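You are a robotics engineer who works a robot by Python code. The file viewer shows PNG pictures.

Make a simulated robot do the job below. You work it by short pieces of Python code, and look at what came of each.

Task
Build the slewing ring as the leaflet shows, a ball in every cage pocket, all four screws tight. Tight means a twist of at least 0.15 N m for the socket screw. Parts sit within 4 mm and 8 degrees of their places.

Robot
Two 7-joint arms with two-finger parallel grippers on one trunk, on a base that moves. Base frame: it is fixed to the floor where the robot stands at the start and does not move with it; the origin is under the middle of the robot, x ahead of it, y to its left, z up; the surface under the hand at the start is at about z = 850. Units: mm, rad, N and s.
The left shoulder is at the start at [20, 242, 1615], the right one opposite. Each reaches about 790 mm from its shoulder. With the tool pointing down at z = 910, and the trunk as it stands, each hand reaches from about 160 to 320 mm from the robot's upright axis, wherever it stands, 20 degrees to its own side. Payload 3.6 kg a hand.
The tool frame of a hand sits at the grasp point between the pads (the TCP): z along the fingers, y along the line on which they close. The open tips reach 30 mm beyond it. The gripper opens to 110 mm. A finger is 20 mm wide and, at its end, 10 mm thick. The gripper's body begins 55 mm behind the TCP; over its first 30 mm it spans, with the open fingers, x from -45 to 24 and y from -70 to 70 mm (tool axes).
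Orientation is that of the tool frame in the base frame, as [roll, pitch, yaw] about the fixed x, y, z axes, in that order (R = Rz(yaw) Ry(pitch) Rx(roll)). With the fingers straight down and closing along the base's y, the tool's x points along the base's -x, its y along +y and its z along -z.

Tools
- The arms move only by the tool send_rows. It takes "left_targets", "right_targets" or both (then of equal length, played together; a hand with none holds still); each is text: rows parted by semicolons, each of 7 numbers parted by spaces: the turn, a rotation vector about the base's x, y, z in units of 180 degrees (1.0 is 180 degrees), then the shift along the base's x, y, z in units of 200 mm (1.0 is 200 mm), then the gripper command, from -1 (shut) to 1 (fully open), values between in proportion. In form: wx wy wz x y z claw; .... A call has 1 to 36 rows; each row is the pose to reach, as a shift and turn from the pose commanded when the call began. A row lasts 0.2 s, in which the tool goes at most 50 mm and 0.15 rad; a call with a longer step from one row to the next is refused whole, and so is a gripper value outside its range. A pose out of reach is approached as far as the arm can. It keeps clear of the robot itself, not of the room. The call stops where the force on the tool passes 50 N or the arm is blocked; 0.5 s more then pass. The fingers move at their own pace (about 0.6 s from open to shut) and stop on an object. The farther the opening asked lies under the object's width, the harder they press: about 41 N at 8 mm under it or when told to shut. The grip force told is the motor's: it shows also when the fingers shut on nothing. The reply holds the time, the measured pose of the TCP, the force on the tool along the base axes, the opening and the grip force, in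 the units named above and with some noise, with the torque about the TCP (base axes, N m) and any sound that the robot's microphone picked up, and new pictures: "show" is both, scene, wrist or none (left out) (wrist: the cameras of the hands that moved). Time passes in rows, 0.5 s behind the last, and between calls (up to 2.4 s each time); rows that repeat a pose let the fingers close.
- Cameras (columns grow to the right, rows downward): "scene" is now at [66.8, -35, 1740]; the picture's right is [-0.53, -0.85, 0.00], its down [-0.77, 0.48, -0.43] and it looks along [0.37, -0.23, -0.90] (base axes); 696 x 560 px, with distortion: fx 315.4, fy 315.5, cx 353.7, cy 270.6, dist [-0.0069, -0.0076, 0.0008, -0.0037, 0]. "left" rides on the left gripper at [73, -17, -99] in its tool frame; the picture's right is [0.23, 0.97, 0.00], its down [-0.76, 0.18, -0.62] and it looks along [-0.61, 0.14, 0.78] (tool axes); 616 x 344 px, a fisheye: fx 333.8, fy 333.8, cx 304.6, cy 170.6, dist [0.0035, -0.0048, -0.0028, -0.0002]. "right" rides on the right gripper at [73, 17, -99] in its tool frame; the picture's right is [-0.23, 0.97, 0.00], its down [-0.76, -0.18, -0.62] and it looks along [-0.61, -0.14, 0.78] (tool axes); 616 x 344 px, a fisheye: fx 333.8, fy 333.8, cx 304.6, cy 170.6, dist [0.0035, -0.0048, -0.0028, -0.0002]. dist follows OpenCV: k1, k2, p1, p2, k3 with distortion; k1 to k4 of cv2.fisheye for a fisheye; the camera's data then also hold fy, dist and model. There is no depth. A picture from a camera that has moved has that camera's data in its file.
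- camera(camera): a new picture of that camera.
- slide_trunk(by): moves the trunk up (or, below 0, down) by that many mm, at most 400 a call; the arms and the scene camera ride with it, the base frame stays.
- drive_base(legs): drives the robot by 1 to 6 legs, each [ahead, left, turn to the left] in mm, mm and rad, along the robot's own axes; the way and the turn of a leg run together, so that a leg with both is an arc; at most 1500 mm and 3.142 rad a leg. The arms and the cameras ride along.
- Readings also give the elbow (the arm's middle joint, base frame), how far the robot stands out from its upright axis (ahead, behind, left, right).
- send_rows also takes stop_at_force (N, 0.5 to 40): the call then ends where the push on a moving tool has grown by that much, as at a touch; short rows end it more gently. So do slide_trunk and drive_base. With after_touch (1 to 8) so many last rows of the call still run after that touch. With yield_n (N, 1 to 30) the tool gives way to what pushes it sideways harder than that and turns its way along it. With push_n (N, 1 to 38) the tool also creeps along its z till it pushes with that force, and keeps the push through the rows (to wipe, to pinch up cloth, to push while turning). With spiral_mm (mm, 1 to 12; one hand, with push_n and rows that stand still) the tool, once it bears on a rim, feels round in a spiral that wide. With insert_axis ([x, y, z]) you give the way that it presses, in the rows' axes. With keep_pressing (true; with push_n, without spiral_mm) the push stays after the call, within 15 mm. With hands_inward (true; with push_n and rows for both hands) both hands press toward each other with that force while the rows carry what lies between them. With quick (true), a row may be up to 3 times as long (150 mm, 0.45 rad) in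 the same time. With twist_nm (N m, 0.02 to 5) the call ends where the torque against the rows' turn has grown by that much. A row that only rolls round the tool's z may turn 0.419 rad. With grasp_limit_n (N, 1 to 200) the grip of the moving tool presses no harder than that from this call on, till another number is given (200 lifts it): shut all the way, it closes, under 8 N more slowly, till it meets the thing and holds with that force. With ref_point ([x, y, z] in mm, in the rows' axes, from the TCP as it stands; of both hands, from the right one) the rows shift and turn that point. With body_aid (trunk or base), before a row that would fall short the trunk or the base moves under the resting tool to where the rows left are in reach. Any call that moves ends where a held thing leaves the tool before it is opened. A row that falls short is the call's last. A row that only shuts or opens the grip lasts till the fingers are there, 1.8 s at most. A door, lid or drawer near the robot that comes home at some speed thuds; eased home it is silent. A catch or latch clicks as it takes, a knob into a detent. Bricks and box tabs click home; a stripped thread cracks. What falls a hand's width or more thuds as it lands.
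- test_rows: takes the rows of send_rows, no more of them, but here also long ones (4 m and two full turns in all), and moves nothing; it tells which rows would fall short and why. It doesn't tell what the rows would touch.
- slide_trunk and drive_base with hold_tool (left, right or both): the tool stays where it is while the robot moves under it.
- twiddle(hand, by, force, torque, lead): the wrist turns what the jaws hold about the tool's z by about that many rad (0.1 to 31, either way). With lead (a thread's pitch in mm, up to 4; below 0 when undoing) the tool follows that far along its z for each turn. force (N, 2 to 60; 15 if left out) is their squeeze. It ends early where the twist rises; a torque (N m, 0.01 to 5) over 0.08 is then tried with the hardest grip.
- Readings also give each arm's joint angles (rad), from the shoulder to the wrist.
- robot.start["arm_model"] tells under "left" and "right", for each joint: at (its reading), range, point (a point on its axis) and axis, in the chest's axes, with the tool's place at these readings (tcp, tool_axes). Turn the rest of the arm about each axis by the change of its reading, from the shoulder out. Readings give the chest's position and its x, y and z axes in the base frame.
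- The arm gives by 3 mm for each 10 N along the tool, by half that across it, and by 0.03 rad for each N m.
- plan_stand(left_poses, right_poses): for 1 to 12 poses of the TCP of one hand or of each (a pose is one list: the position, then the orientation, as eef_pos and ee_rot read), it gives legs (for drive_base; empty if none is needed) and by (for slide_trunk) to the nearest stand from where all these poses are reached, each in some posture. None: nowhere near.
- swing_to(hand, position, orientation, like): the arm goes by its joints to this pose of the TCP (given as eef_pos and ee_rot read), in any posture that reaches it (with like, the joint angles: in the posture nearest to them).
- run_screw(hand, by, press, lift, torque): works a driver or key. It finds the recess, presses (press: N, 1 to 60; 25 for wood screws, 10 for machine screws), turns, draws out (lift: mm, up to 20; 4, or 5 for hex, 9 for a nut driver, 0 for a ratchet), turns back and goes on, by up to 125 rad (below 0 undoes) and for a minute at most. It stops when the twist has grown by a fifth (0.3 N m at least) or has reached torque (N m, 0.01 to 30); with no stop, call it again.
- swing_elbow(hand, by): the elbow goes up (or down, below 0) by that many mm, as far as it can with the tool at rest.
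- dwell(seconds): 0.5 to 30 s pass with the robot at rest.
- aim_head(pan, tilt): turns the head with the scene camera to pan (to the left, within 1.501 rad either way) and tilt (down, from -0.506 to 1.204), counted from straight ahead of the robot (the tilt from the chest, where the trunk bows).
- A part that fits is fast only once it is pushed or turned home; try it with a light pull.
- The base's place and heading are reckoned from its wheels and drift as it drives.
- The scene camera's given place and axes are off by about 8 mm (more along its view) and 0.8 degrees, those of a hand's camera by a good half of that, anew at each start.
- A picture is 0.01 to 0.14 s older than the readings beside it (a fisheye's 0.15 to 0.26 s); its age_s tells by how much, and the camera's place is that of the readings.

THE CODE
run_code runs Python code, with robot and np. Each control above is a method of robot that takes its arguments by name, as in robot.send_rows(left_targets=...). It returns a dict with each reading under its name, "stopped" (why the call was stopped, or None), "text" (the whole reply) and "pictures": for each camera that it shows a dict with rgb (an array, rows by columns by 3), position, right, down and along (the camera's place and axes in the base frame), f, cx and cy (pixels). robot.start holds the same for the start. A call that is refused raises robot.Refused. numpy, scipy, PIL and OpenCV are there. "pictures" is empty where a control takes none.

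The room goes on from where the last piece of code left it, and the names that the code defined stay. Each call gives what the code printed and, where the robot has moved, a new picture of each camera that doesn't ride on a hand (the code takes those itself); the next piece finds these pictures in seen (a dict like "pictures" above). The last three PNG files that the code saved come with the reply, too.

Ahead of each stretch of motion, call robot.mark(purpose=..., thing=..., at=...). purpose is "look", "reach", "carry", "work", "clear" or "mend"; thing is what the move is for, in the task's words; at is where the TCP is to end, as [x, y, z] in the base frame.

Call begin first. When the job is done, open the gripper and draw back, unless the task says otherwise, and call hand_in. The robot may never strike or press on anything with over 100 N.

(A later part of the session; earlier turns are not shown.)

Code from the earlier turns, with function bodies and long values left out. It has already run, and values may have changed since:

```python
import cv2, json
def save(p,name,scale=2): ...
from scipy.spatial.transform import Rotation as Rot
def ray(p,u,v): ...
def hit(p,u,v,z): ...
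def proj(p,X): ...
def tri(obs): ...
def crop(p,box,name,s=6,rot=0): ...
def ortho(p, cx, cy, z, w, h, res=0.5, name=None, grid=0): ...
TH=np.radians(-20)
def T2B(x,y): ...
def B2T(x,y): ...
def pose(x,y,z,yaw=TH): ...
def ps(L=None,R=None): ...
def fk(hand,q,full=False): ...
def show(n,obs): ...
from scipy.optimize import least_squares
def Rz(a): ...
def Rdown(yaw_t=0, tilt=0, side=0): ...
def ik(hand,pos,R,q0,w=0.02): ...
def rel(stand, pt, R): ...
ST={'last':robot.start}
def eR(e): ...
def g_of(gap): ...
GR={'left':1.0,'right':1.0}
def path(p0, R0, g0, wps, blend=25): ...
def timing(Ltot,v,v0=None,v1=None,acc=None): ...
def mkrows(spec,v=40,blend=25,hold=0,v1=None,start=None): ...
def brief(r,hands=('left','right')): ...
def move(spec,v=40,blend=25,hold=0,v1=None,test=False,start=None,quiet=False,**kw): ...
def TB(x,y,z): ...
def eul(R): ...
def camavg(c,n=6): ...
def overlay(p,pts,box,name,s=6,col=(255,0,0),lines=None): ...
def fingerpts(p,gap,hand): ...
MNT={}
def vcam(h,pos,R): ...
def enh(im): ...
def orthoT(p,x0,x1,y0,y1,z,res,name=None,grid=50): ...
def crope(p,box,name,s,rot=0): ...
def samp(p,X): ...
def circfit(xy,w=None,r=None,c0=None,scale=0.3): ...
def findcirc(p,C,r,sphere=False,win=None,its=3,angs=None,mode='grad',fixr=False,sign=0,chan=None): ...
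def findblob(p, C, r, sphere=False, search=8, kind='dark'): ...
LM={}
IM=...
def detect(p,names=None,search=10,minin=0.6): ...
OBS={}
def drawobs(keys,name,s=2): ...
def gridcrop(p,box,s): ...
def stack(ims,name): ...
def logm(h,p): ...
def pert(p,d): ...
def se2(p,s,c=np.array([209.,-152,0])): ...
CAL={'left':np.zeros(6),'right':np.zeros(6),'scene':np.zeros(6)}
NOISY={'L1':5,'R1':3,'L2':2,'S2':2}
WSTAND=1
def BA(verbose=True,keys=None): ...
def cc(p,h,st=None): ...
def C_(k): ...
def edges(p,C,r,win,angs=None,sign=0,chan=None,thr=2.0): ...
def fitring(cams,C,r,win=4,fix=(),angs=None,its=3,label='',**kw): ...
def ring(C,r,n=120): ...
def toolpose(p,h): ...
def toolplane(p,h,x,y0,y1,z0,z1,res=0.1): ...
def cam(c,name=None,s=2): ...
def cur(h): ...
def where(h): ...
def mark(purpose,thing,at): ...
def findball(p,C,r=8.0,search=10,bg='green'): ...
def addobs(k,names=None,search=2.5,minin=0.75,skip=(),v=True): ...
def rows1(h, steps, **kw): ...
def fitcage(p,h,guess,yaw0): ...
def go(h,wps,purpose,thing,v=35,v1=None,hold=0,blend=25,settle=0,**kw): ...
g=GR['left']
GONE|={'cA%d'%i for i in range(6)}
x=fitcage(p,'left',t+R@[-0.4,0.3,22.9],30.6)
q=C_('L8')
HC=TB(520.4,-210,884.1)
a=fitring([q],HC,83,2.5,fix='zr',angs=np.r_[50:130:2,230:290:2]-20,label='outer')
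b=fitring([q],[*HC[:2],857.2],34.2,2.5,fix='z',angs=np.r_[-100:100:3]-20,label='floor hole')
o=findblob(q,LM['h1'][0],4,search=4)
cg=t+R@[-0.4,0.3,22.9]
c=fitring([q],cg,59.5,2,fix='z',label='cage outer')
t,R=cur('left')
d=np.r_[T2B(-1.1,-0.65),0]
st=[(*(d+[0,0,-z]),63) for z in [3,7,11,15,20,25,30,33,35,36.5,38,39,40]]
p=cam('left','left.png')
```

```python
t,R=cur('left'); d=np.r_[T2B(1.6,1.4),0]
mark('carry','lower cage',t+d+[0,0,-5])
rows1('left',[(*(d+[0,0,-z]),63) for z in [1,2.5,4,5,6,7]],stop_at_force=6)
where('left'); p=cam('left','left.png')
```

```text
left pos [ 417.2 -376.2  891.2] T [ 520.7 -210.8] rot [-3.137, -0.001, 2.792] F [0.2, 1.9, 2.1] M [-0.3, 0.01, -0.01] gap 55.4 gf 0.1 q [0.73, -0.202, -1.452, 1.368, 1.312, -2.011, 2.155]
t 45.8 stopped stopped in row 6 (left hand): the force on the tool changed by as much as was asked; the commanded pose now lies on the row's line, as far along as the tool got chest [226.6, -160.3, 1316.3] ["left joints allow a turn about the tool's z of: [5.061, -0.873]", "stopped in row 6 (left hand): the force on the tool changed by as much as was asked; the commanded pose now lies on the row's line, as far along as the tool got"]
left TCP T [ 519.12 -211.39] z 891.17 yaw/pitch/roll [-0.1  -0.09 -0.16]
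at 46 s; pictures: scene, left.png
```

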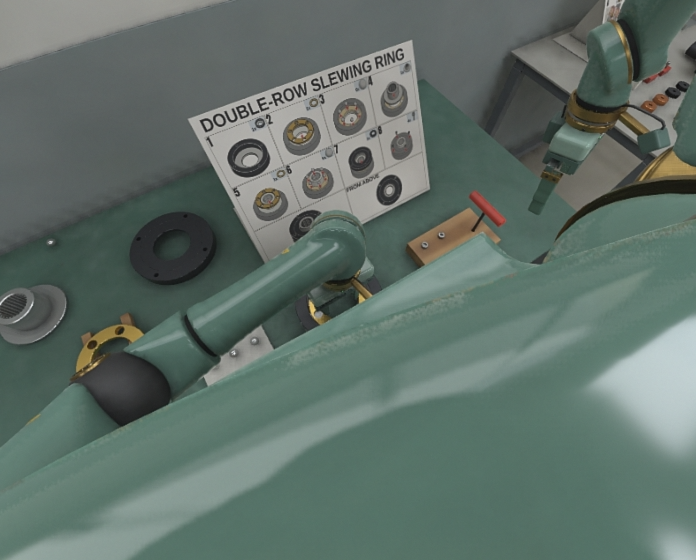

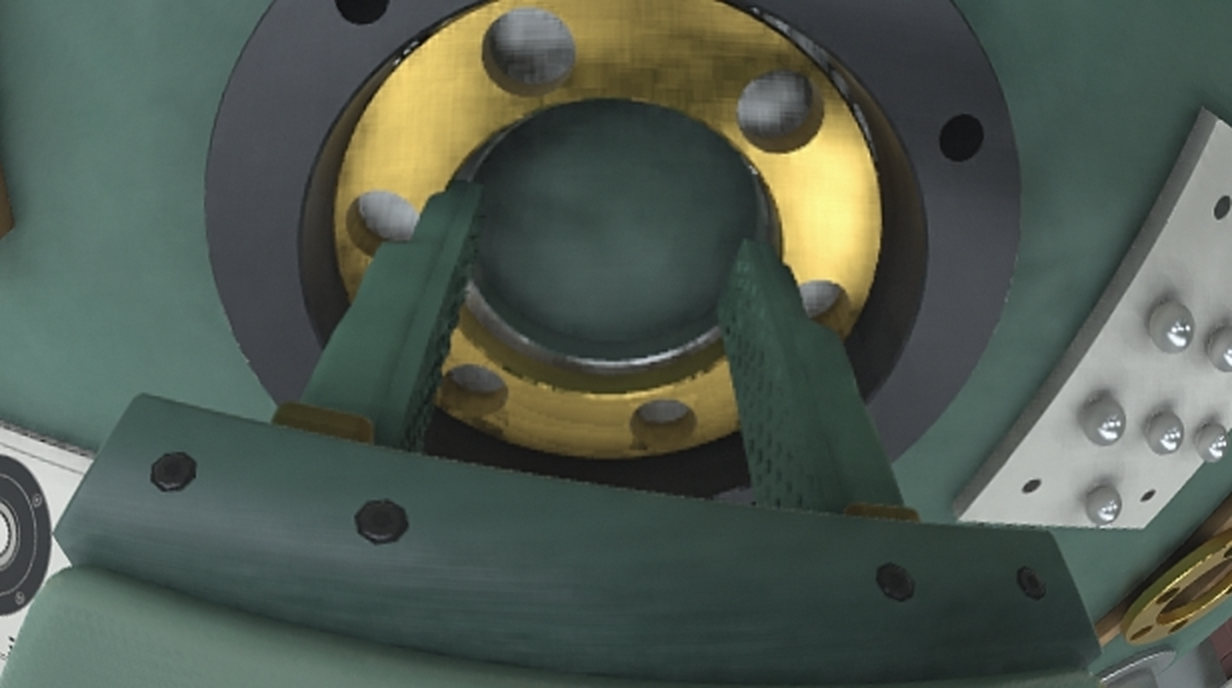

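```python
p=camavg('left',3); q=cc(p,'left'); t,R=where('left')
HC=TB(519.5,-210.5,884.1)
a=fitring([q],HC,82.8,2.5,fix='r',angs=np.r_[50:130:2,230:290:2]-20,label='outer')
b=fitring([q],HC,61.5,2.5,fix='r',angs=np.r_[50:150:2,210:290:2]-20,label='bore')
b2=fitring([q],[*HC[:2],857.2],34.2,2.5,fix='r',label='floor hole')
o1=findblob(q,LM['h1'][0],4.4,search=4); o2=findblob(q,LM['h2'][0],4.4,search=4)
for o in [o1,o2]:
    if o: print(B2T(*o['C'][:2]),o['r'],o['inl'])
cg=t+R@[-0.4,0.3,22.9]
c=fitring([q],cg,59.2,2,fix='r',label='cage outer'); c=fitring([q],cg,37,2,fix='r',label='cage inner')
for n in ['th2','th3','th0']:
    o=findblob(q,LM[n][0],3.8,search=4)
    if o: print(n,B2T(*(o['C']-LM[n][0])[:2]))
crope(p,(140,0,480,250),'a.png',4)
```

```text
left TCP T [ 519.1  -211.38] z 891.16 yaw/pitch/roll [-0.11 -0.08 -0.15]
outer T [ 519.07 -210.3 ] z 884.66 r 82.80 n 58 inl 0.95
bore T [ 518.89 -210.39] z 885.84 r 61.50 n 75 inl 0.85
floor hole T [ 519.71 -210.22] z 857.42 r 34.20 n 87 inl 0.70
[ 467.79005116 -159.23350742] 4.572974474207781 1.0
[ 468.99155573 -262.10349358] 4.516865501129203 0.4375
cage outer T [ 519.9  -211.34] z 868.01 r 59.20 n 69 inl 0.90
cage inner T [ 519.56 -211.36] z 867.31 r 37.00 n 85 inl 0.67
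th2 [-1.19194837  0.71507654]
th3 [-0.17825672  1.52156026]
th0 [-0.2597478   2.77078132]
at 48 s; pictures: a.png
```

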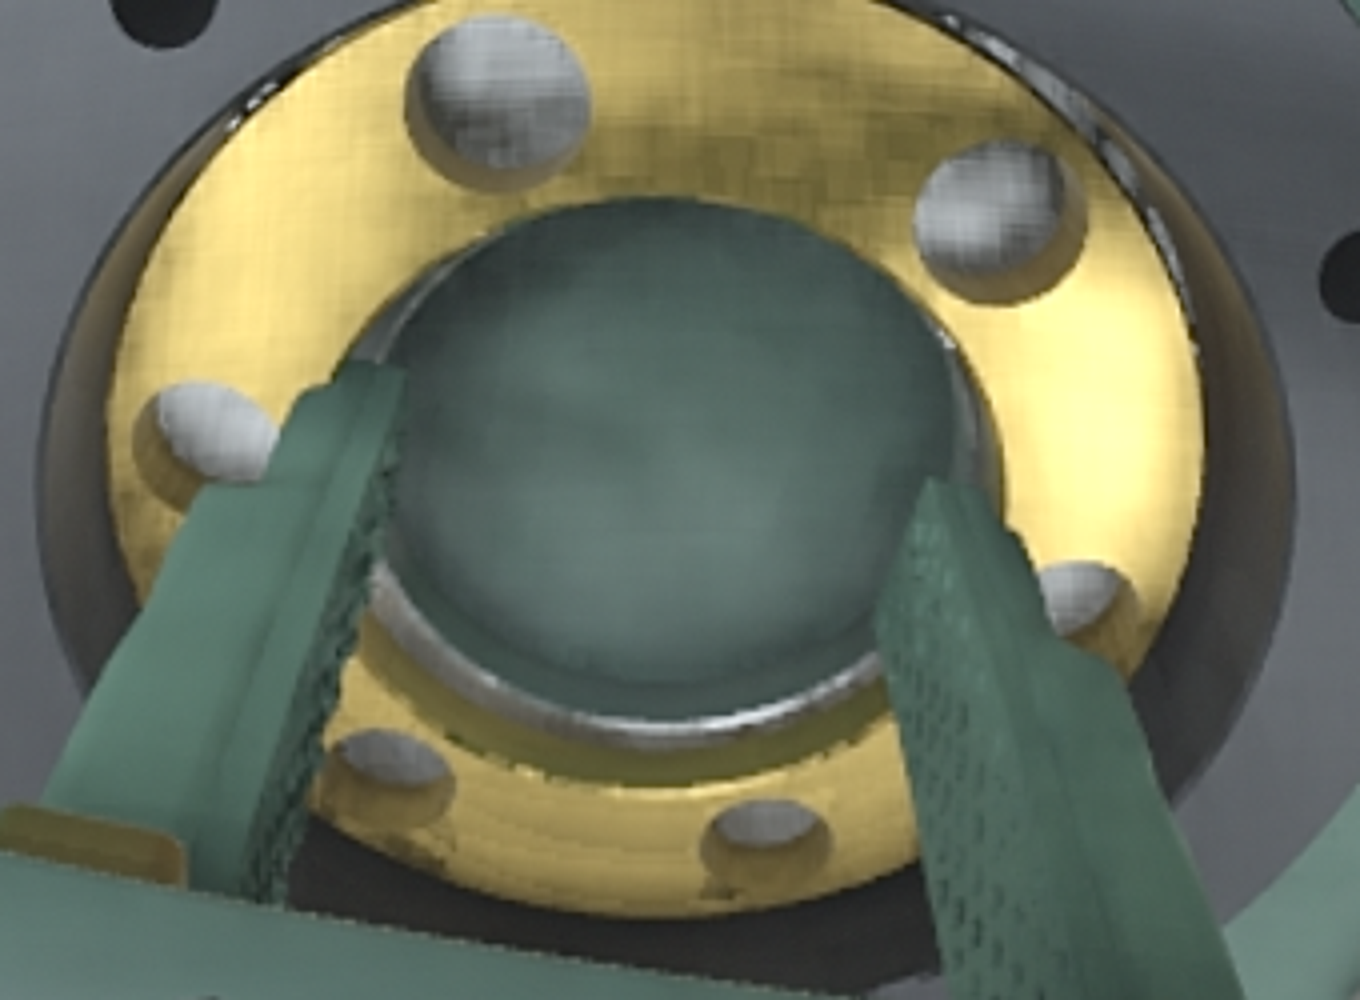

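```python
t,R=cur('left'); mark('clear','lower cage',t)
rows1('left',[(0,0,0.8,30)])
def reachball(h,n,yaw,bx,zs=932,gap=30,via=(),bz=26,lift=True):
    B=LM[n][0]; Rg=Rdown(yaw); tp=B-Rg@np.array([bx,0,bz]); t,R=cur(h)
    w=[(np.r_[t[:2],max(zs+4,t[2])],R,GR[h])] if lift and t[2]<zs else []
    w+=list(via)+[(np.r_[tp[:2],zs],Rg,g_of(gap)),(tp,Rg,g_of(gap))]
    go(h,w,'reach','ball',v=40,v1=5,blend=16,settle=0.5)
    p=camavg(h,2); t,R=toolpose(p,h); q=cc(p,h)
    o=findball(q,B,search=4) if LM[n][2]=='ball' else findblob(q,B,8,sphere=True,search=3.5,kind='tray')
    if o:
        X=hit(q,*o['uv'],B[2]); print('ball in tool',np.round(R.T@(X-t),2),'r %.1f inl %.2f'%(o['r'],o['inl']))
    else: print('ball not found; expected',np.round(R.T@(B-t),2))
    return p
p=reachball('left','b4',30,-4); save(p,'left.png')
```

```text
left pos [ 417.5 -376.5  891.6] T [ 521.1 -211. ] rot [-3.14, -0.004, 2.79] F [0.3, -0.1, -0.4] M [-0.01, -0.01, -0.01] gap 30.6 gf 0.1 q [0.73, -0.204, -1.45, 1.365, 1.318, -2.012, 2.154]
t 51.5 stopped None chest [226.8, -160.5, 1316.3] ["left joints allow a turn about the tool's z of: [5.061, -0.873]"]
left pos [ 487.5 -225.3  892.6] T [535.2 -45. ] rot [3.138, 0.001, -2.96] F [0.7, 0.3, -0.2] M [0.0, 0.0, 0.02] gap 30.6 gf 0.1 q [0.668, 0.318, -1.353, 1.888, 1.388, -2.1, 2.662]
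t 54.2 stopped None chest [226.8, -160.4, 1316.3] []
ball in tool [-5.87  2.31 28.67] r 7.3 inl 0.56
at 54 s; pictures: scene, left.png
```

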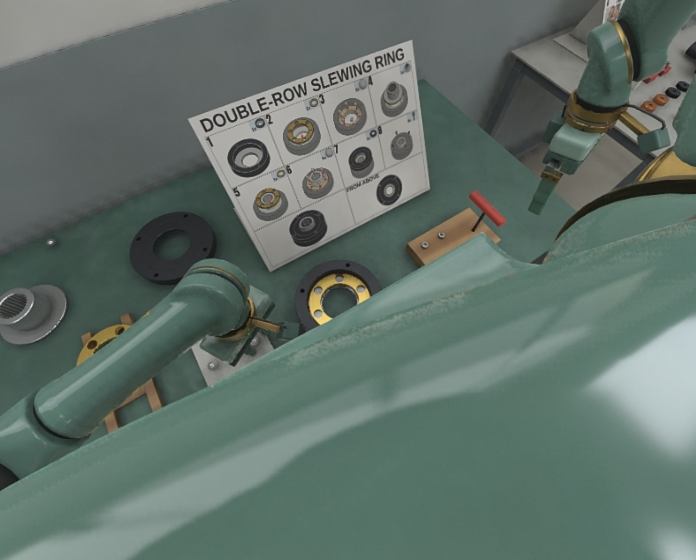

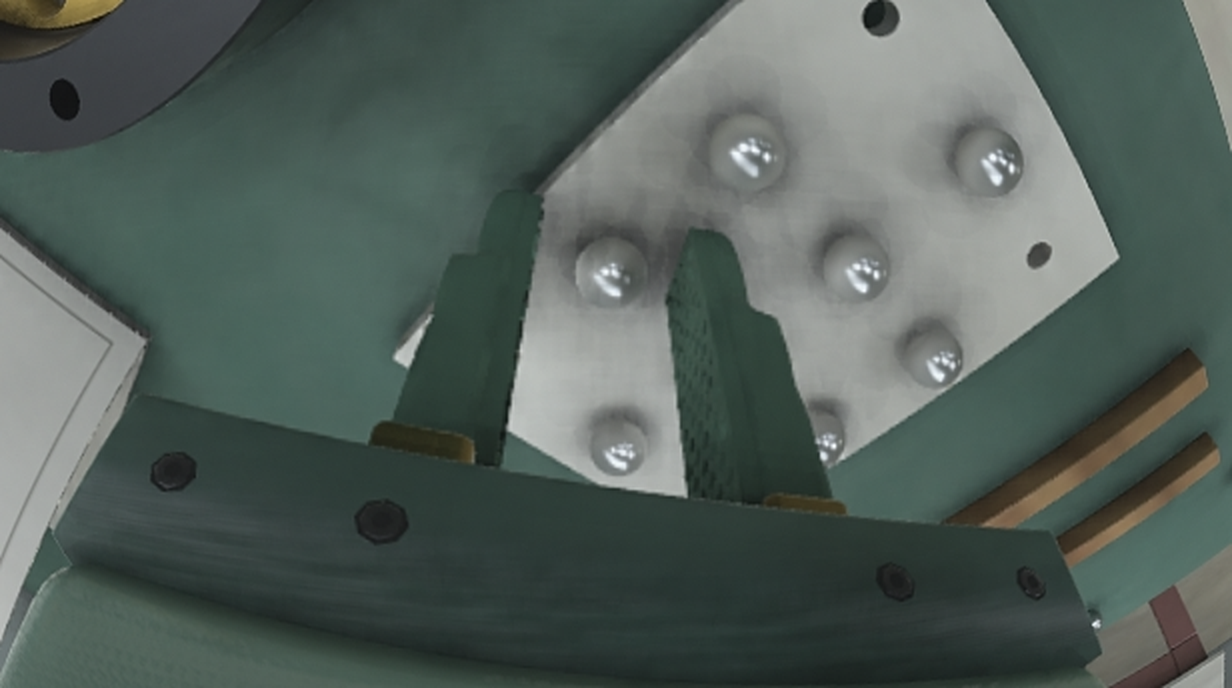

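```python
def ballfit(q,B,search=3.0,r=8.0):
    # matched ring: radial gradient magnitude on a fixed-radius circle
    B=np.array(B,float); d=B-q['position']; dist=np.linalg.norm(d); d/=dist; e1=np.cross(d,[0.3,0.9,0.1]); e1/=np.linalg.norm(e1); e2=np.cross(d,e1)
    res=0.2; n=int((search+r+2)/res); a=np.arange(-n,n+1)*res; U,V=np.meshgrid(a,a)
    v,ok=samp(q,B+U.ravel()[:,None]*e1+V.ravel()[:,None]*e2)
    if ok.mean()<0.85: return None
    v=v.reshape(U.shape+(3,)).astype(np.float32); mm=dist/q['f']; v=cv2.GaussianBlur(v,(0,0),0.6*mm/res)
    gy,gx=np.gradient(v,axis=(0,1)); A=np.radians(np.arange(0,360,6)); m=int(search/res); o=np.arange(-m,m+1)
    sc=np.zeros((len(o),len(o)))
    for an in A:
        G=np.linalg.norm(gx*np.cos(an)+gy*np.sin(an),axis=2)*mm/res; G=np.minimum(G,6.)
        x=n+r*np.cos(an)/res; y=n+r*np.sin(an)/res
        sc+=cv2.getRectSubPix(G.astype(np.float32),(len(o),len(o)),(float(x),float(y)))
    sc/=len(A); i=np.unravel_index(sc.argmax(),sc.shape)
    if min(i)==0 or max(i)==len(o)-1: return None
    C=B+o[i[1]]*res*e1+o[i[0]]*res*e2
    return dict(C=C,uv=proj(q,C)[0],score=float(sc[i]),ratio=float(sc[i]/np.median(sc)),mmpp=mm)
def visible(h,p,X,gap,rad=9):
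    # not behind own fingers or the palm
    t,R=toolpose(p,h); c=MNT[h][0]; x=R.T@(np.array(X)-t); d=x-c
    if np.degrees(np.arctan2(-d[0],d[2]))>45: return False
    for s in np.linspace(0,1,80):
        y=c+s*d; m=rad*s*0.6
        if abs(y[0])<10+m and -55<y[2]<30+m and gap/2-m<abs(y[1])<gap/2+(10 if y[2]>2 else 15)+m: return False
    return True
def localize(h,p,search=3.5,v=True,skip=(),key=None):
    q=cc(p,h); gap=ST['last'][h+'_finger_gap']; N=[];U=[];W=[]
    for n,(X,r,kind) in LM.items():
        if n in GONE or n in skip or np.linalg.norm(X-q['position'])>330 or not visible(h,p,X,gap,r): continue
        if kind=='dark':
            o=findblob(q,X,r,search=search)
            if o and o['inl']>0.75 and abs(o['r']-r)<0.1*r+0.4*o['mmpp'] and o['score']>10: N.append(n);U.append(o['uv']);W.append(0.25)
        else:
            o=ballfit(q,X,search)
            if o and o['score']>2.5 and o['ratio']>1.25: N.append(n);U.append(o['uv']);W.append(0.5)
    t,R=toolpose(p,h)
    if not N: print('no landmarks'); return q,t,R
    X=np.array([LM[n][0] for n in N]); U=np.array(U); W=np.array(W)[:,None]
    def mv(x):
        z=dict(q); Q=Rot.from_rotvec(x[3:]).as_matrix(); z['position']=q['position']+x[:3]
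        for k in ['right','down','along']: z[k]=Q@q[k]
        return z
    def f(x):
        e=(proj(mv(x),X)-U)/W; nn=np.linalg.norm(e,axis=1,keepdims=True)
        return np.r_[(e*np.sqrt(4*np.log1p(nn**2/4))/np.maximum(nn,1e-9)).ravel(),x[:3]/1.0,x[3:]/0.002]
    s=least_squares(f,np.zeros(6),x_scale=[1,1,1,.002,.002,.002]); z=mv(s.x); e=np.linalg.norm(proj(z,X)-U,axis=1)
    Q=Rot.from_rotvec(s.x[3:]).as_matrix(); t2=z['position']+Q@(t-q['position']); R2=Q@R
    if v: print('loc',{n:round(float(a),1) for n,a in zip(N,e)},'dTCP',np.round(np.r_[B2T(*(t2-t)[:2]),(t2-t)[2]],2),'drot',np.round(s.x[3:],4),'TCP T',np.round(np.r_[B2T(*t2[:2]),t2[2]],2))
    if key: IM[key]=(p,h,WSTAND); OBS[key]={n:u for n,u,a in zip(N,U,e) if a<1.0}
    return z,t2,R2
for i in range(4): LM['h%d'%i]=(LM['h%d'%i][0],4.4,'dark'); LM['th%d'%i]=(LM['th%d'%i][0],3.9,'dark')
p=camavg('left',3); where('left'); q,t,R=localize('left',p,key='L9')
print(R.T@(LM['b4'][0]-t))
overlay(q,np.vstack([LM[n][0] for n in LM if n not in GONE]),(0,0,616,250),'a.png',2)
```

```text
left TCP T [533.66 -45.37] z 892.31 yaw/pitch/roll [30.26 -0.12  0.21]
loc {'h0': 0.1, 'th1': 0.0, 'b1': 2.5, 'b2': 0.7, 'b4': 0.7} dTCP [1.36 0.86 0.05] drot [-0.0007 -0.0005  0.0014] TCP T [535.02 -44.5  892.36]
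[-5.19821978  2.37143815 28.71437215]
at 54 s; pictures: a.png
```

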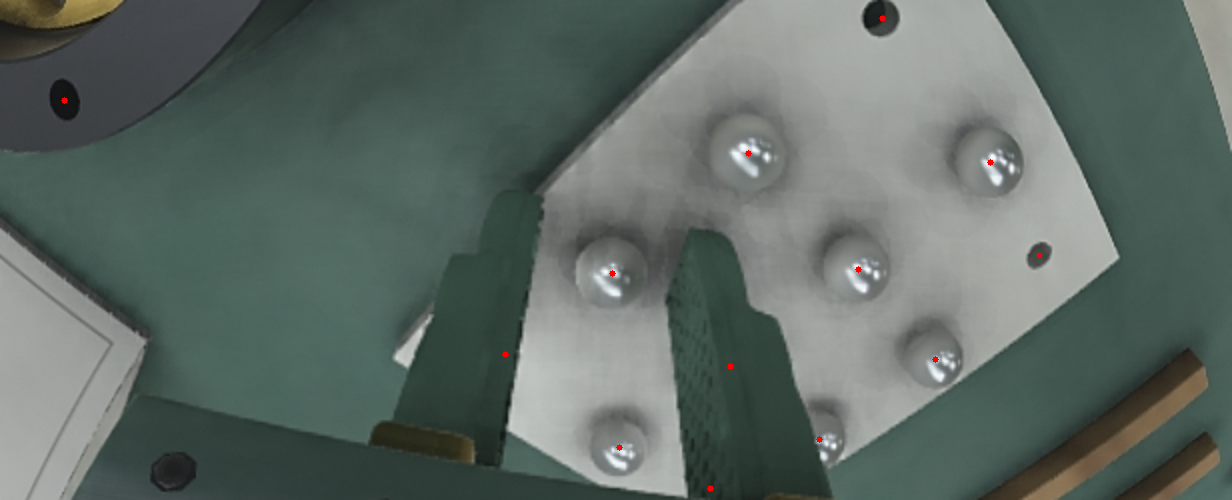

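```python
def fromreading(p,h):
    q=dict(p); q.update(vcam(h,*p['tool'])); return q
IM_cam=dict(IM); CAL_cam={k:v.copy() for k,v in CAL.items()}; LM_cam=dict(LM); NOISY_old=dict(NOISY)
NOISY={k:4 for k in IM}
print('--- camera poses'); BA()
IM={k:((fromreading(p,h) if h!='scene' else p),h,s) for k,(p,h,s) in IM_cam.items()}
print('--- readings'); BA()
```

```text
--- camera poses
left [ 0.86 -1.71  3.27] [ 0.0055 -0.0012 -0.0004] sd [0.23 0.39 0.88] [0.0014 0.0012 0.0011]
right [-2.47 -2.87  1.36] [ 0.0036 -0.0003 -0.0045] sd [0.29 0.44 0.87] [0.002  0.0014 0.0011]
scene [ 7.42  7.72 -1.77] [ 0.0072  0.0166 -0.0079] sd [1.53 1.6  1.31] [0.0021 0.0021 0.0015]
FG [ 9.6  29.8   0.34] drift {0: array([-3.64493015e+00,  1.55267492e+00,  5.61923554e-04])}
L0 25 med 0.11 max 0.30 [ 0.38  0.24 -0.58 -0.72  0.82  0.28]
R0 21 med 0.07 max 0.18 [-0.43  0.04 -0.22  0.2  -0.16 -0.08]
S1 20 med 0.11 max 0.35 [-0.06 -0.04  0.16  0.47  0.21  0.34]
L1 17 med 0.11 max 0.27 [ 0.11  0.31  0.11 -0.84  0.84 -1.09]
R1 8 med 0.06 max 0.14 [-0.11 -0.07  0.07  0.05 -0.54 -0.28]
L2 19 med 0.10 max 0.21 [-0.21 -0.2   0.31  0.51 -0.19  1.35]
S2 8 med 0.08 max 0.15 [ 0.06  0.01 -0.   -0.14  0.47  0.06]
L3 16 med 0.06 max 0.15 [-0.5  -0.91  0.32  1.55 -0.5  -0.35]
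S4 12 med 0.09 max 0.14 [ 0.01  0.    0.    0.03  0.12 -0.53]
R4 6 med 0.07 max 0.13 [ 0.03  0.02  0.08  0.02 -0.33  0.51]
L5 17 med 0.08 max 0.24 [-0.49 -0.09  0.02  0.71 -0.64 -0.53]
S5 15 med 0.10 max 0.40 [ 0.09  0.13 -0.18 -0.13 -0.28 -0.12]
R5 2 med 0.12 max 0.13 [ 0.04  0.02 -0.18  0.03  0.45  0.18]
L7 9 med 0.09 max 0.21 [ 0.58 -0.22 -0.31 -0.18 -0.49  0.95]
L8 9 med 0.08 max 0.18 [-0.06  0.5   0.08 -0.55 -0.23 -0.05]
L9 4 med 0.10 max 0.11 [ 0.11  0.74  0.57 -0.45  0.22 -0.77]
fleft 7 med 0.51 max 0.66 
fright 4 med 0.42 max 0.84 
cA 6 mean T [491.71 180.22] z 869.61 sd [0.62 0.38 0.93]
cB 6 mean T [640.81 180.99] z 869.67 sd [0.75 0.44 0.97]
h 4 mean T [ 519.89 -209.98] z 883.86 sd [0.57 0.4  0.95]
th 4 mean T [ 5.1761e+02 -1.2000e-01] z 856.2 sd [0.57 0.35 0.91]
cap 4 mean T [809.77  18.73] z 871.72 sd [1.01 0.6  1.07]
b 8 mean T [5.176e+02 8.000e-02] z 863.33 sd [0.56 0.41 0.92]
--- readings
left [ 0.88 -1.8   2.72] [ 0.0046 -0.0016  0.0006] sd [0.23 0.39 0.88] [0.0014 0.0012 0.0011]
right [-2.43 -2.84  0.83] [ 0.0032 -0.0004 -0.004 ] sd [0.29 0.44 0.87] [0.002  0.0014 0.0011]
scene [ 6.98  7.76 -2.01] [ 0.0079  0.0173 -0.0077] sd [1.54 1.61 1.31] [0.0021 0.0021 0.0015]
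FG [ 9.65 29.8   0.51] drift {0: array([-2.09341371e+00,  9.31975536e-01,  8.88412313e-04])}
L0 25 med 0.12 max 0.34 [-0.4   0.51 -0.13 -1.64 -0.2  -2.21]
R0 21 med 0.10 max 0.22 [ 0.02  0.28 -0.44  0.01  0.39  0.7 ]
S1 20 med 0.12 max 0.37 [ 0.02  0.16  0.1  -0.51  0.42  0.28]
L1 17 med 0.11 max 0.28 [ 0.35 -0.31 -0.07  0.52  0.58  1.88]
R1 8 med 0.08 max 0.16 [-0.03 -0.16  0.14  0.15 -0.54 -0.89]
L2 19 med 0.10 max 0.34 [-0.15  0.04  0.47 -0.03  0.82  0.57]
S2 8 med 0.07 max 0.17 [ 0.05 -0.02 -0.02  0.09  0.33  0.05]
L3 16 med 0.08 max 0.20 [-0.26 -0.14  0.9   0.79  0.5   0.62]
S4 12 med 0.07 max 0.13 [-0.03 -0.06  0.03  0.37  0.07 -0.49]
R4 6 med 0.05 max 0.07 [ 0.06  0.1   0.09 -0.06 -0.42  0.42]
L5 17 med 0.09 max 0.27 [ 0.13 -0.02 -1.34  0.81 -0.48 -0.53]
S5 15 med 0.09 max 0.41 [ 0.06  0.02 -0.13  0.3  -0.27 -0.07]
R5 2 med 0.05 max 0.09 [ 0.17  0.15 -0.18 -0.16  0.76  0.45]
L7 9 med 0.07 max 0.29 [ 0.02 -0.4   0.04  0.09 -1.24 -0.41]
L8 9 med 0.06 max 0.21 [-0.17  0.07 -0.01 -0.02 -0.37  0.33]
L9 4 med 0.10 max 0.12 [ 0.16 -0.04  0.5   0.08 -0.22  0.04]
fleft 7 med 0.46 max 0.67 
fright 4 med 0.41 max 0.99 
cA 6 mean T [492.36 179.69] z 870.11 sd [0.62 0.38 0.94]
cB 6 mean T [641.39 180.52] z 870.1 sd [0.76 0.44 0.97]
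h 4 mean T [ 520.51 -210.23] z 884.19 sd [0.57 0.4  0.95]
th 4 mean T [ 5.1833e+02 -4.7000e-01] z 856.5 sd [0.57 0.35 0.91]
cap 4 mean T [810.65  18.3 ] z 871.87 sd [1.02 0.6  1.08]
b 8 mean T [ 5.1833e+02 -2.6000e-01] z 863.62 sd [0.57 0.41 0.92]
at 54 s; pictures: none, as the robot has not moved
```

```python
def blendpose(p,h):
    t1,R1=toolpose(p,h); t2,R2=p['tool']; R=Rot.from_matrix([R1,R2]).mean().as_matrix()
    q=dict(p); q.update(vcam(h,(t1+t2)/2,R)); return q
IM={k:((blendpose(p,h) if h!='scene' else p),h,s) for k,(p,h,s) in IM_cam.items()}
NOISY={k:3 for k in IM}; NOISY.update({'L1':5,'L3':4,'L5':4})
def cam(c,name=None,s=2):
    p=robot.camera(camera=c)['pictures'][c]
    if c!='scene':
        r=ST['last']; p['tool']=(np.array(r[c+'_eef_pos'],float),eR(r[c+'_ee_rot'])); p=blendpose(p,c)
    if name: save(p,name,s)
    return p
def cur(h): return toolpose(cam(h),h)
BA(False); print(CAL, [ (n,np.round(np.r_[B2T(*LM[n][0][:2]),LM[n][0][2]],1)) for n in ['h0','h1','h2','h3','b4','bA','bB']])
def grabball(h,n,bx,bz=26,p=None):
    p=p or camavg(h,2); q,t,R=localize(h,p); B=LM[n][0]
    o=findball(q,B,search=3) if LM[n][2]=='ball' else None
    if o and o['inl']>0.6: B=hit(q,*o['uv'],B[2])
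    b=R.T@(B-t); d=R@(b-[bx,0,bz]); print('ball in tool',np.round(b,2),'shift',np.round(d,2))
    assert np.linalg.norm(d)<9
    mark('reach','ball',t+d)
    r=rows1(h,[(*(d*0.8),27),(*d,22),(*d,11)]); GONE.add(n); return r
grabball('left','b4',-4); p=cam('left','left.png')
```

```text
{'left': array([ 9.00636086e-01, -1.80270361e+00,  3.06032209e+00,  4.69454699e-03,
       -1.66090738e-03,  1.61633050e-04]), 'right': array([-2.42909019e+00, -2.82662603e+00,  1.02562831e+00,  3.49505552e-03,
       -5.28657601e-04, -4.12793255e-03]), 'scene': array([ 7.29390012e+00,  7.77163431e+00, -1.88202518e+00,  7.58161034e-03,
        1.69919912e-02, -7.70140667e-03])} [('h0', array([ 570.6, -158.9,  884. ])), ('h1', array([ 468.8, -159.6,  884. ])), ('h2', array([ 469.8, -261.5,  883.9])), ('h3', array([ 571.6, -260.7,  884. ])), ('b4', array([538.4, -40. , 863.3])), ('bA', array([395.7, 273.9, 858.4])), ('bB', array([514.1, 330.7, 858.4]))]
loc {'h0': 0.0, 'th1': 0.0, 'b1': 2.9, 'b2': 0.1, 'b4': 0.3} dTCP [ 0.42  0.37 -0.16] drot [0.0004 0.     0.0003] TCP T [534.83 -44.8  892.3 ]
ball in tool [-5.45  2.23 29.02] shift [ 1.03  2.47 -3.  ]
left pos [ 487.4 -220.9  889.2] T [533.6 -40.9] rot [3.138, -0.001, -2.96] F [1.2, 0.1, 0.2] M [0.02, 0.0, 0.0] gap 14.8 gf 12.7 q [0.661, 0.33, -1.351, 1.89, 1.375, -2.086, 2.648]
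t 55.1 stopped None chest [226.8, -160.4, 1316.3] ["left joints allow a turn about the tool's z of: [5.76, -0.349]"]
at 55 s; pictures: scene, left.png
```

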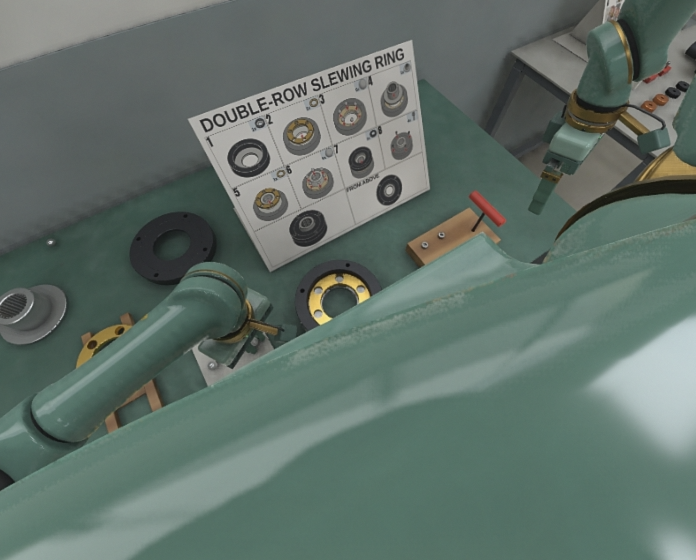

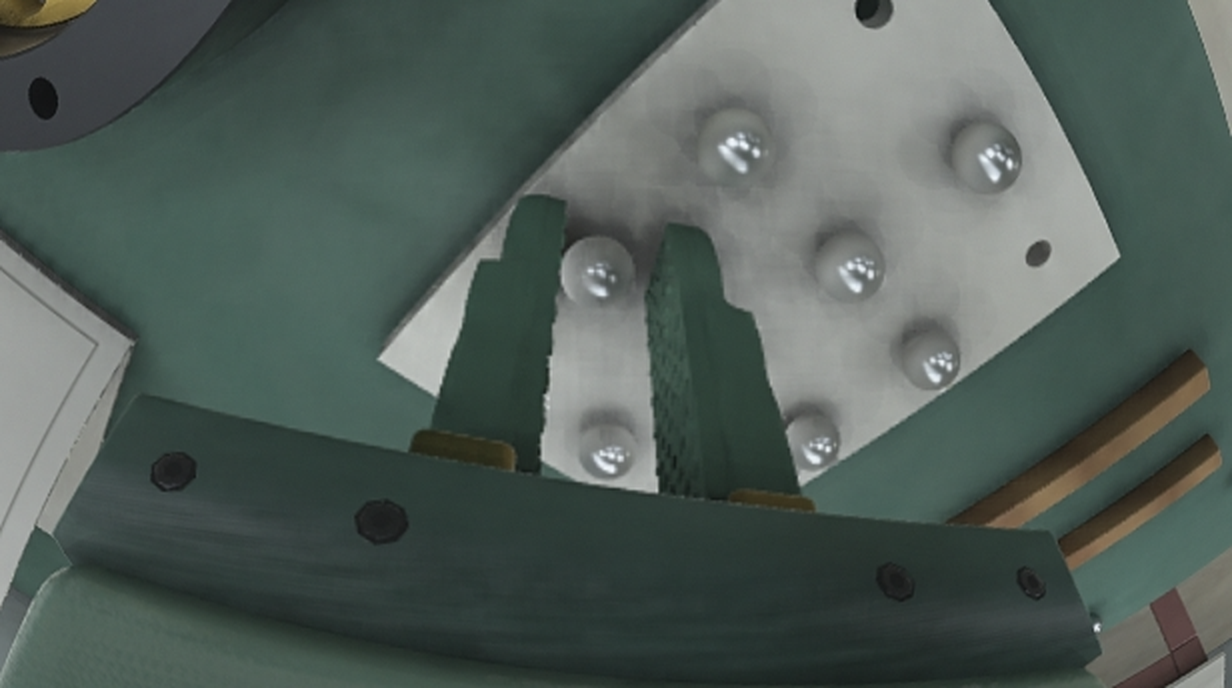

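```python
CG={'c':TB(520.9,-211.2,867.0),'yaw':30.4}
def pocket(k,z=None):
    a=TH+np.radians(CG['yaw']+60*k); return CG['c']+48*np.array([np.cos(a),np.sin(a),0])
def carryball(h,k,yaw,bx,zs=934,zh=921,via=()):
    t,R=cur(h); Rg=Rdown(yaw); tp=pocket(k)-Rg@np.array([bx,0,0]); g=GR[h]
    w=[(np.r_[t[:2],zs],R,g)]+list(via)+[(np.r_[tp[:2],zs],Rg,g),(np.r_[tp[:2],zh],Rg,g)]
    r=go(h,w,'carry','ball',v=40,v1=5,blend=14,settle=0.5)
    return camavg(h,2)
p=carryball('left',0,30,-4); save(p,'left.png')
q,t,R=localize('left',p,key='L10')
o=ballfit(q,t+R@[-4.5,0,26],4); print(o)
```

```text
left pos [ 461.6 -369.1  919.9] T [ 560. -189.] rot [3.141, 0.001, -2.968] F [0.4, -0.6, -0.1] M [0.02, 0.01, 0.03] gap 14.7 gf 16.2 q [0.782, -0.148, -1.353, 1.421, 1.407, -2.117, 2.663]
t 57.5 stopped None chest [226.7, -160.5, 1316.8] []
loc {'h1': 0.3, 'th1': 0.0, 'th2': 0.1, 'h3': 0.1, 'th3': 0.3} dTCP [ 0.99  0.05 -0.48] drot [ 0.0008 -0.0008  0.0002] TCP T [ 560.09 -189.7   919.51]
{'C': array([ 465.5368689 , -367.25583931,  893.71244469]), 'uv': array([305.04194117, 138.29707439]), 'score': 5.417267137765885, 'ratio': 1.4477464663123076, 'mmpp': np.float64(0.43357585699755924)}
at 58 s; pictures: scene, left.png
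```

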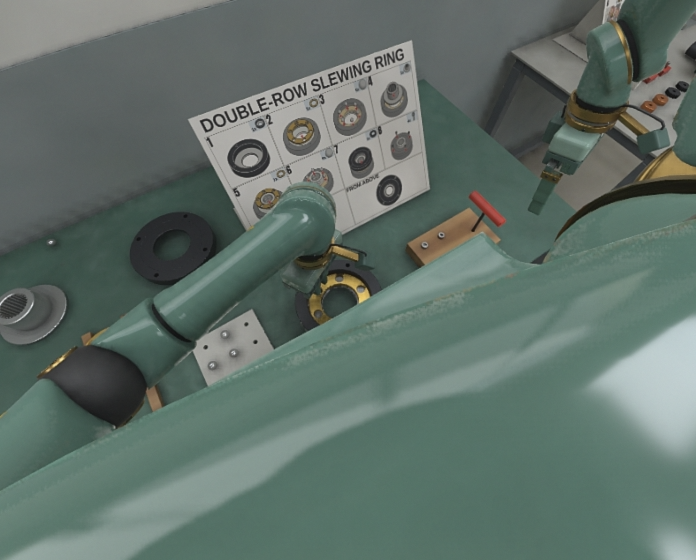

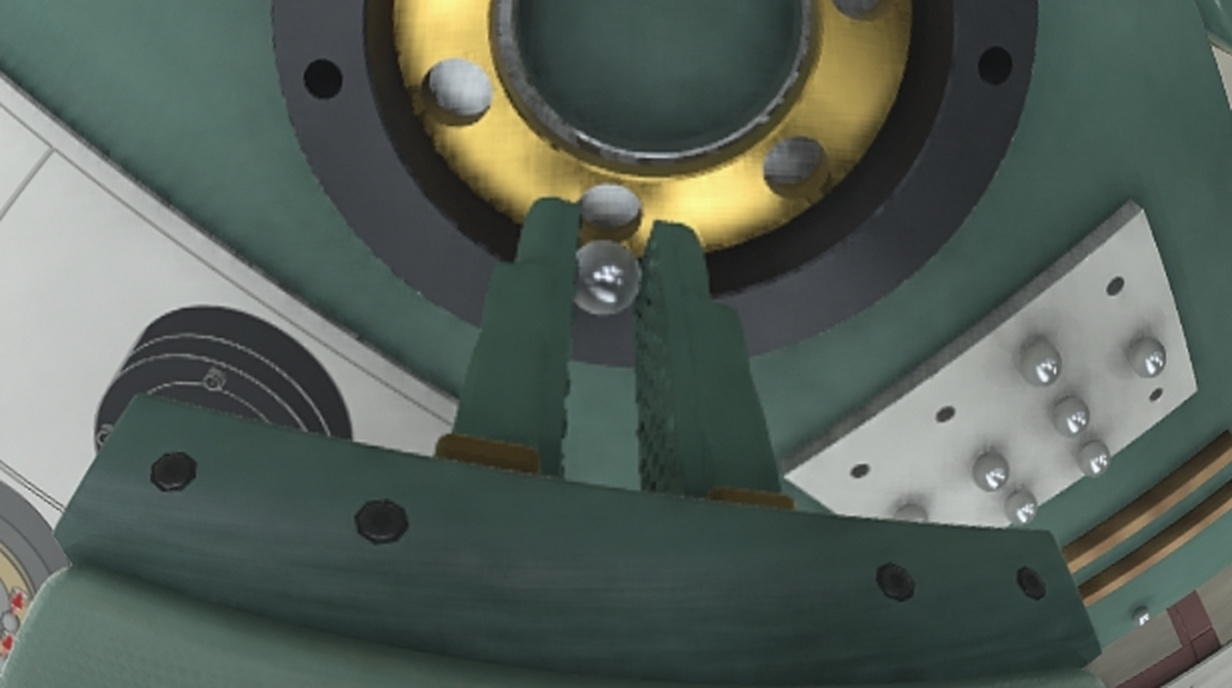

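```python
def heldball(h,q,t,R,bx,bz=26):
    o=ballfit(q,t+R@[bx,0,bz],4.5)
    if o is None: print('held ball not found'); return np.array([bx,0,bz])
    X=hit(q,*o['uv'],(t+R@[bx,0,bz])[2]); b=R.T@(X-t); print('held ball',np.round(b,2),'score %.1f'%o['score']); return b
b=heldball('left',q,t,R,-4.5)
for z in [866,867,868]:
    a=fitring([q],[*CG['c'][:2],z],37,2,fix='z',angs=np.r_[-50:110:3]-20,label='inner',chan=[1,0,-1])
    pk=[]
    for k in [0,1,5]:
        o=findcirc(q,np.r_[pocket(k)[:2],z],8.5,win=2.5,chan=[1,0.3,-0.8])
        if o: print('  ',k,np.round(B2T(*o['C'][:2]),2),np.round(B2T(*(o['C']-pocket(k))[:2]),2),'r %.2f inl %.2f'%(o['r'],o['inl'])); pk.append(o['C'])
overlay(q,np.vstack([ring(pocket(k),8.5,30) for k in range(6)]+[ring(CG['c'],37),ring(CG['c'],59.3)]),(180,0,480,180),'a.png',5)
```

```text
held ball [-4.56  1.81 26.  ] score 5.4
inner T [ 520.71 -211.7 ] z 866.00 r 37.30 n 54 inl 0.94
   0 [ 562.46 -187.11] [ 0.16 -0.2 ] r 8.68 inl 0.44
   1 [ 521.01 -162.54] [0.44 0.66] r 8.56 inl 0.85
   5 [ 562.76 -235.15] [ 0.13 -0.24] r 8.55 inl 0.96
inner T [ 520.61 -211.88] z 867.00 r 37.05 n 54 inl 0.94
   0 [ 562.05 -187.45] [-0.25 -0.54] r 8.60 inl 0.44
   1 [ 520.9  -163.05] [0.34 0.15] r 8.51 inl 0.85
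   5 [ 562.38 -235.18] [-0.26 -0.27] r 8.49 inl 0.96
inner T [ 520.51 -212.07] z 868.00 r 36.80 n 54 inl 0.94
   0 [ 561.68 -187.78] [-0.62 -0.87] r 8.53 inl 0.46
   1 [ 520.8  -163.57] [ 0.24 -0.37] r 8.45 inl 0.85
   5 [ 562.   -235.21] [-0.64 -0.3 ] r 8.44 inl 0.96
at 58 s; pictures: a.png
```

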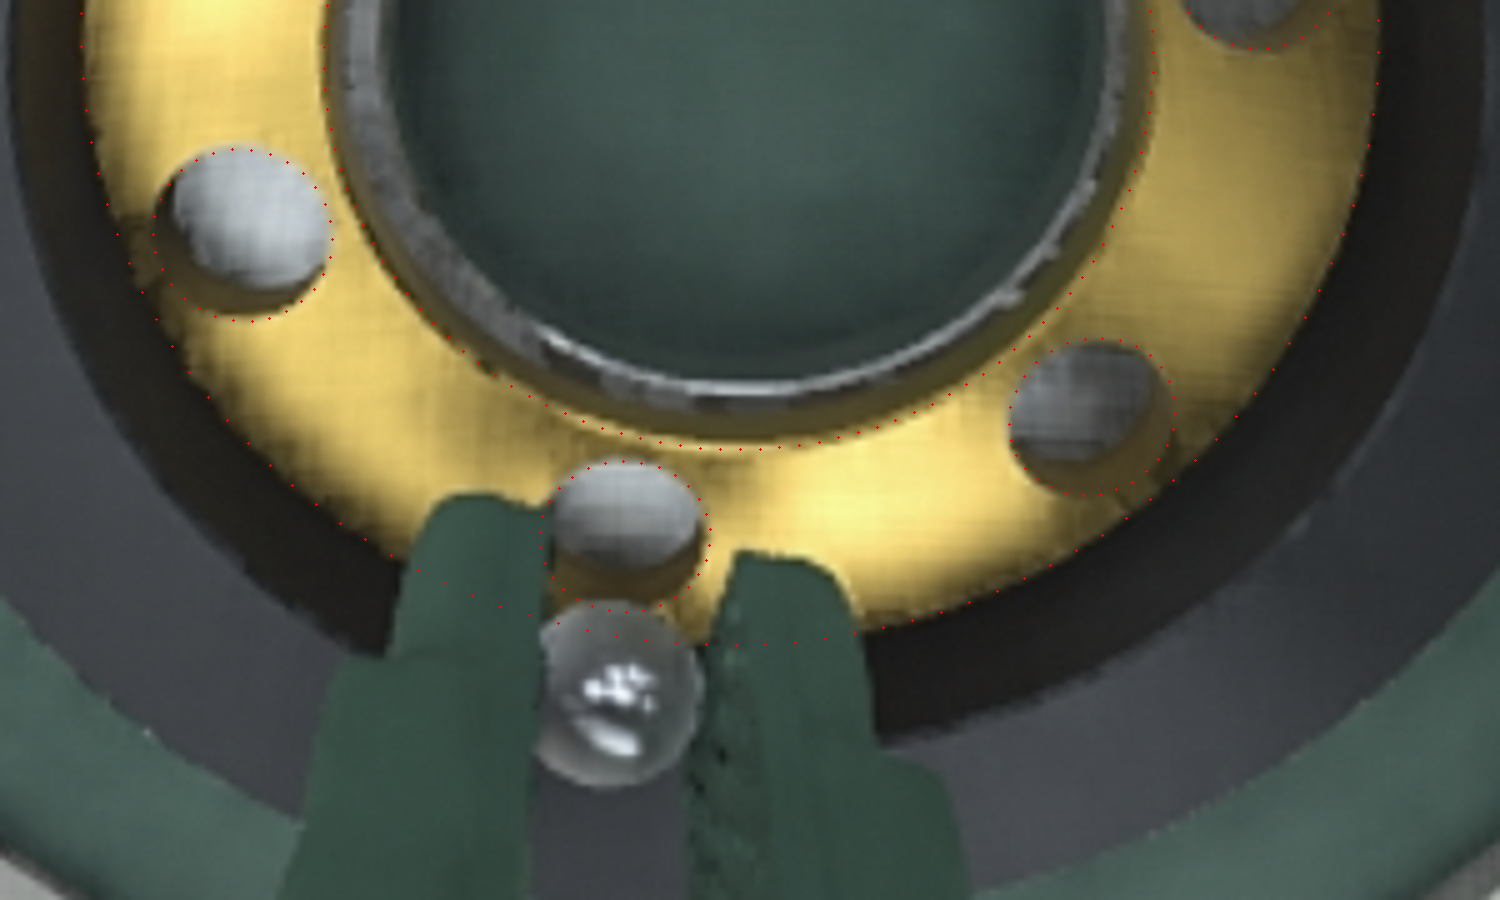

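```python
CG['c']=TB(520.8,-211.4,866.5)
def heldball(h,q,t,R,bx,bz=26):
    best=None; A=np.radians(np.r_[50:131:5,230:311:5])
    for x in np.arange(bx-5,bx+5.01,0.2):
        B=t+R@[x,0,bz]; d=B-q['position']; d/=np.linalg.norm(d); e1=R[:,1]-d*(d@R[:,1]); e1/=np.linalg.norm(e1); e2=np.cross(d,e1)
        D=np.outer(np.cos(A),e1)+np.outer(np.sin(A),e2)
        s=np.minimum(np.linalg.norm(samp(q,B+D*7.55)[0]-samp(q,B+D*8.45)[0],axis=1),25).mean()
        if best is None or s>best[0]: best=(s,x)
    print('held ball x %.1f score %.1f'%(best[1],best[0])); return np.array([best[1],0,bz])
def dropball(h,k,bx,p,clear=1.6):
    q,t,R=localize(h,p); b=heldball(h,q,t,R,bx); P_=pocket(k)
    d=P_-(t+R@b); d[2]=P_[2]+clear+30-t[2]; print('shift T',np.round(B2T(*d[:2]),2),round(d[2],1))
    assert np.linalg.norm(d[:2])<7 and abs(b[0]-bx)<3.5
    g=(GR[h]+1)*55; n=max(3,int(np.ceil(-d[2]/5)))
    st=[(*(d[:2]*min(1,(i+1)/1.5)),d[2]*(i+1)/n,g) for i in range(n)]
    mark('carry','ball',t+d); r=rows1(h,st,stop_at_force=5)
    z=r[h+'_eef_pos'][2]
    if z>P_[2]+30+clear+3.5: raise RuntimeError('stopped high')
    mark('clear','ball',r[h+'_eef_pos']); rows1(h,[(0,0,0,20.5),(0,0,0,20.5)])
dropball('left',0,-4,p); p=cam('left','left.png')
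```

```text
loc {'h1': 0.3, 'th1': 0.0, 'th2': 0.1, 'h3': 0.1, 'th3': 0.3} dTCP [ 0.99  0.05 -0.48] drot [ 0.0008 -0.0008  0.0002] TCP T [ 560.09 -189.7   919.51]
held ball x -5.0 score 24.9
shift T [-2.25  0.03] -21.4
left pos [ 460.1 -368.4  899.2] T [ 558.4 -188.8] rot [3.139, 0.001, -2.968] F [0.4, 2.2, 2.8] M [0.01, 0.02, 0.0] gap 14.7 gf 16.3 q [0.754, -0.148, -1.368, 1.375, 1.337, -2.042, 2.602]
t 58.8 stopped None chest [226.6, -160.2, 1316.8] ["left joints allow a turn about the tool's z of: [5.585, -0.349]"]
left pos [ 460.1 -368.6  899.2] T [ 558.4 -189. ] rot [3.141, 0.001, -2.97] F [0.6, 0.0, 3.3] M [0.03, 0.01, -0.04] gap 20.3 gf 0.1 q [0.754, -0.148, -1.368, 1.375, 1.337, -2.04, 2.601]
t 59.6 stopped None chest [226.6, -160.2, 1316.8] ["left joints allow a turn about the tool's z of: [5.585, -0.349]"]
at 60 s; pictures: scene, left.png
```

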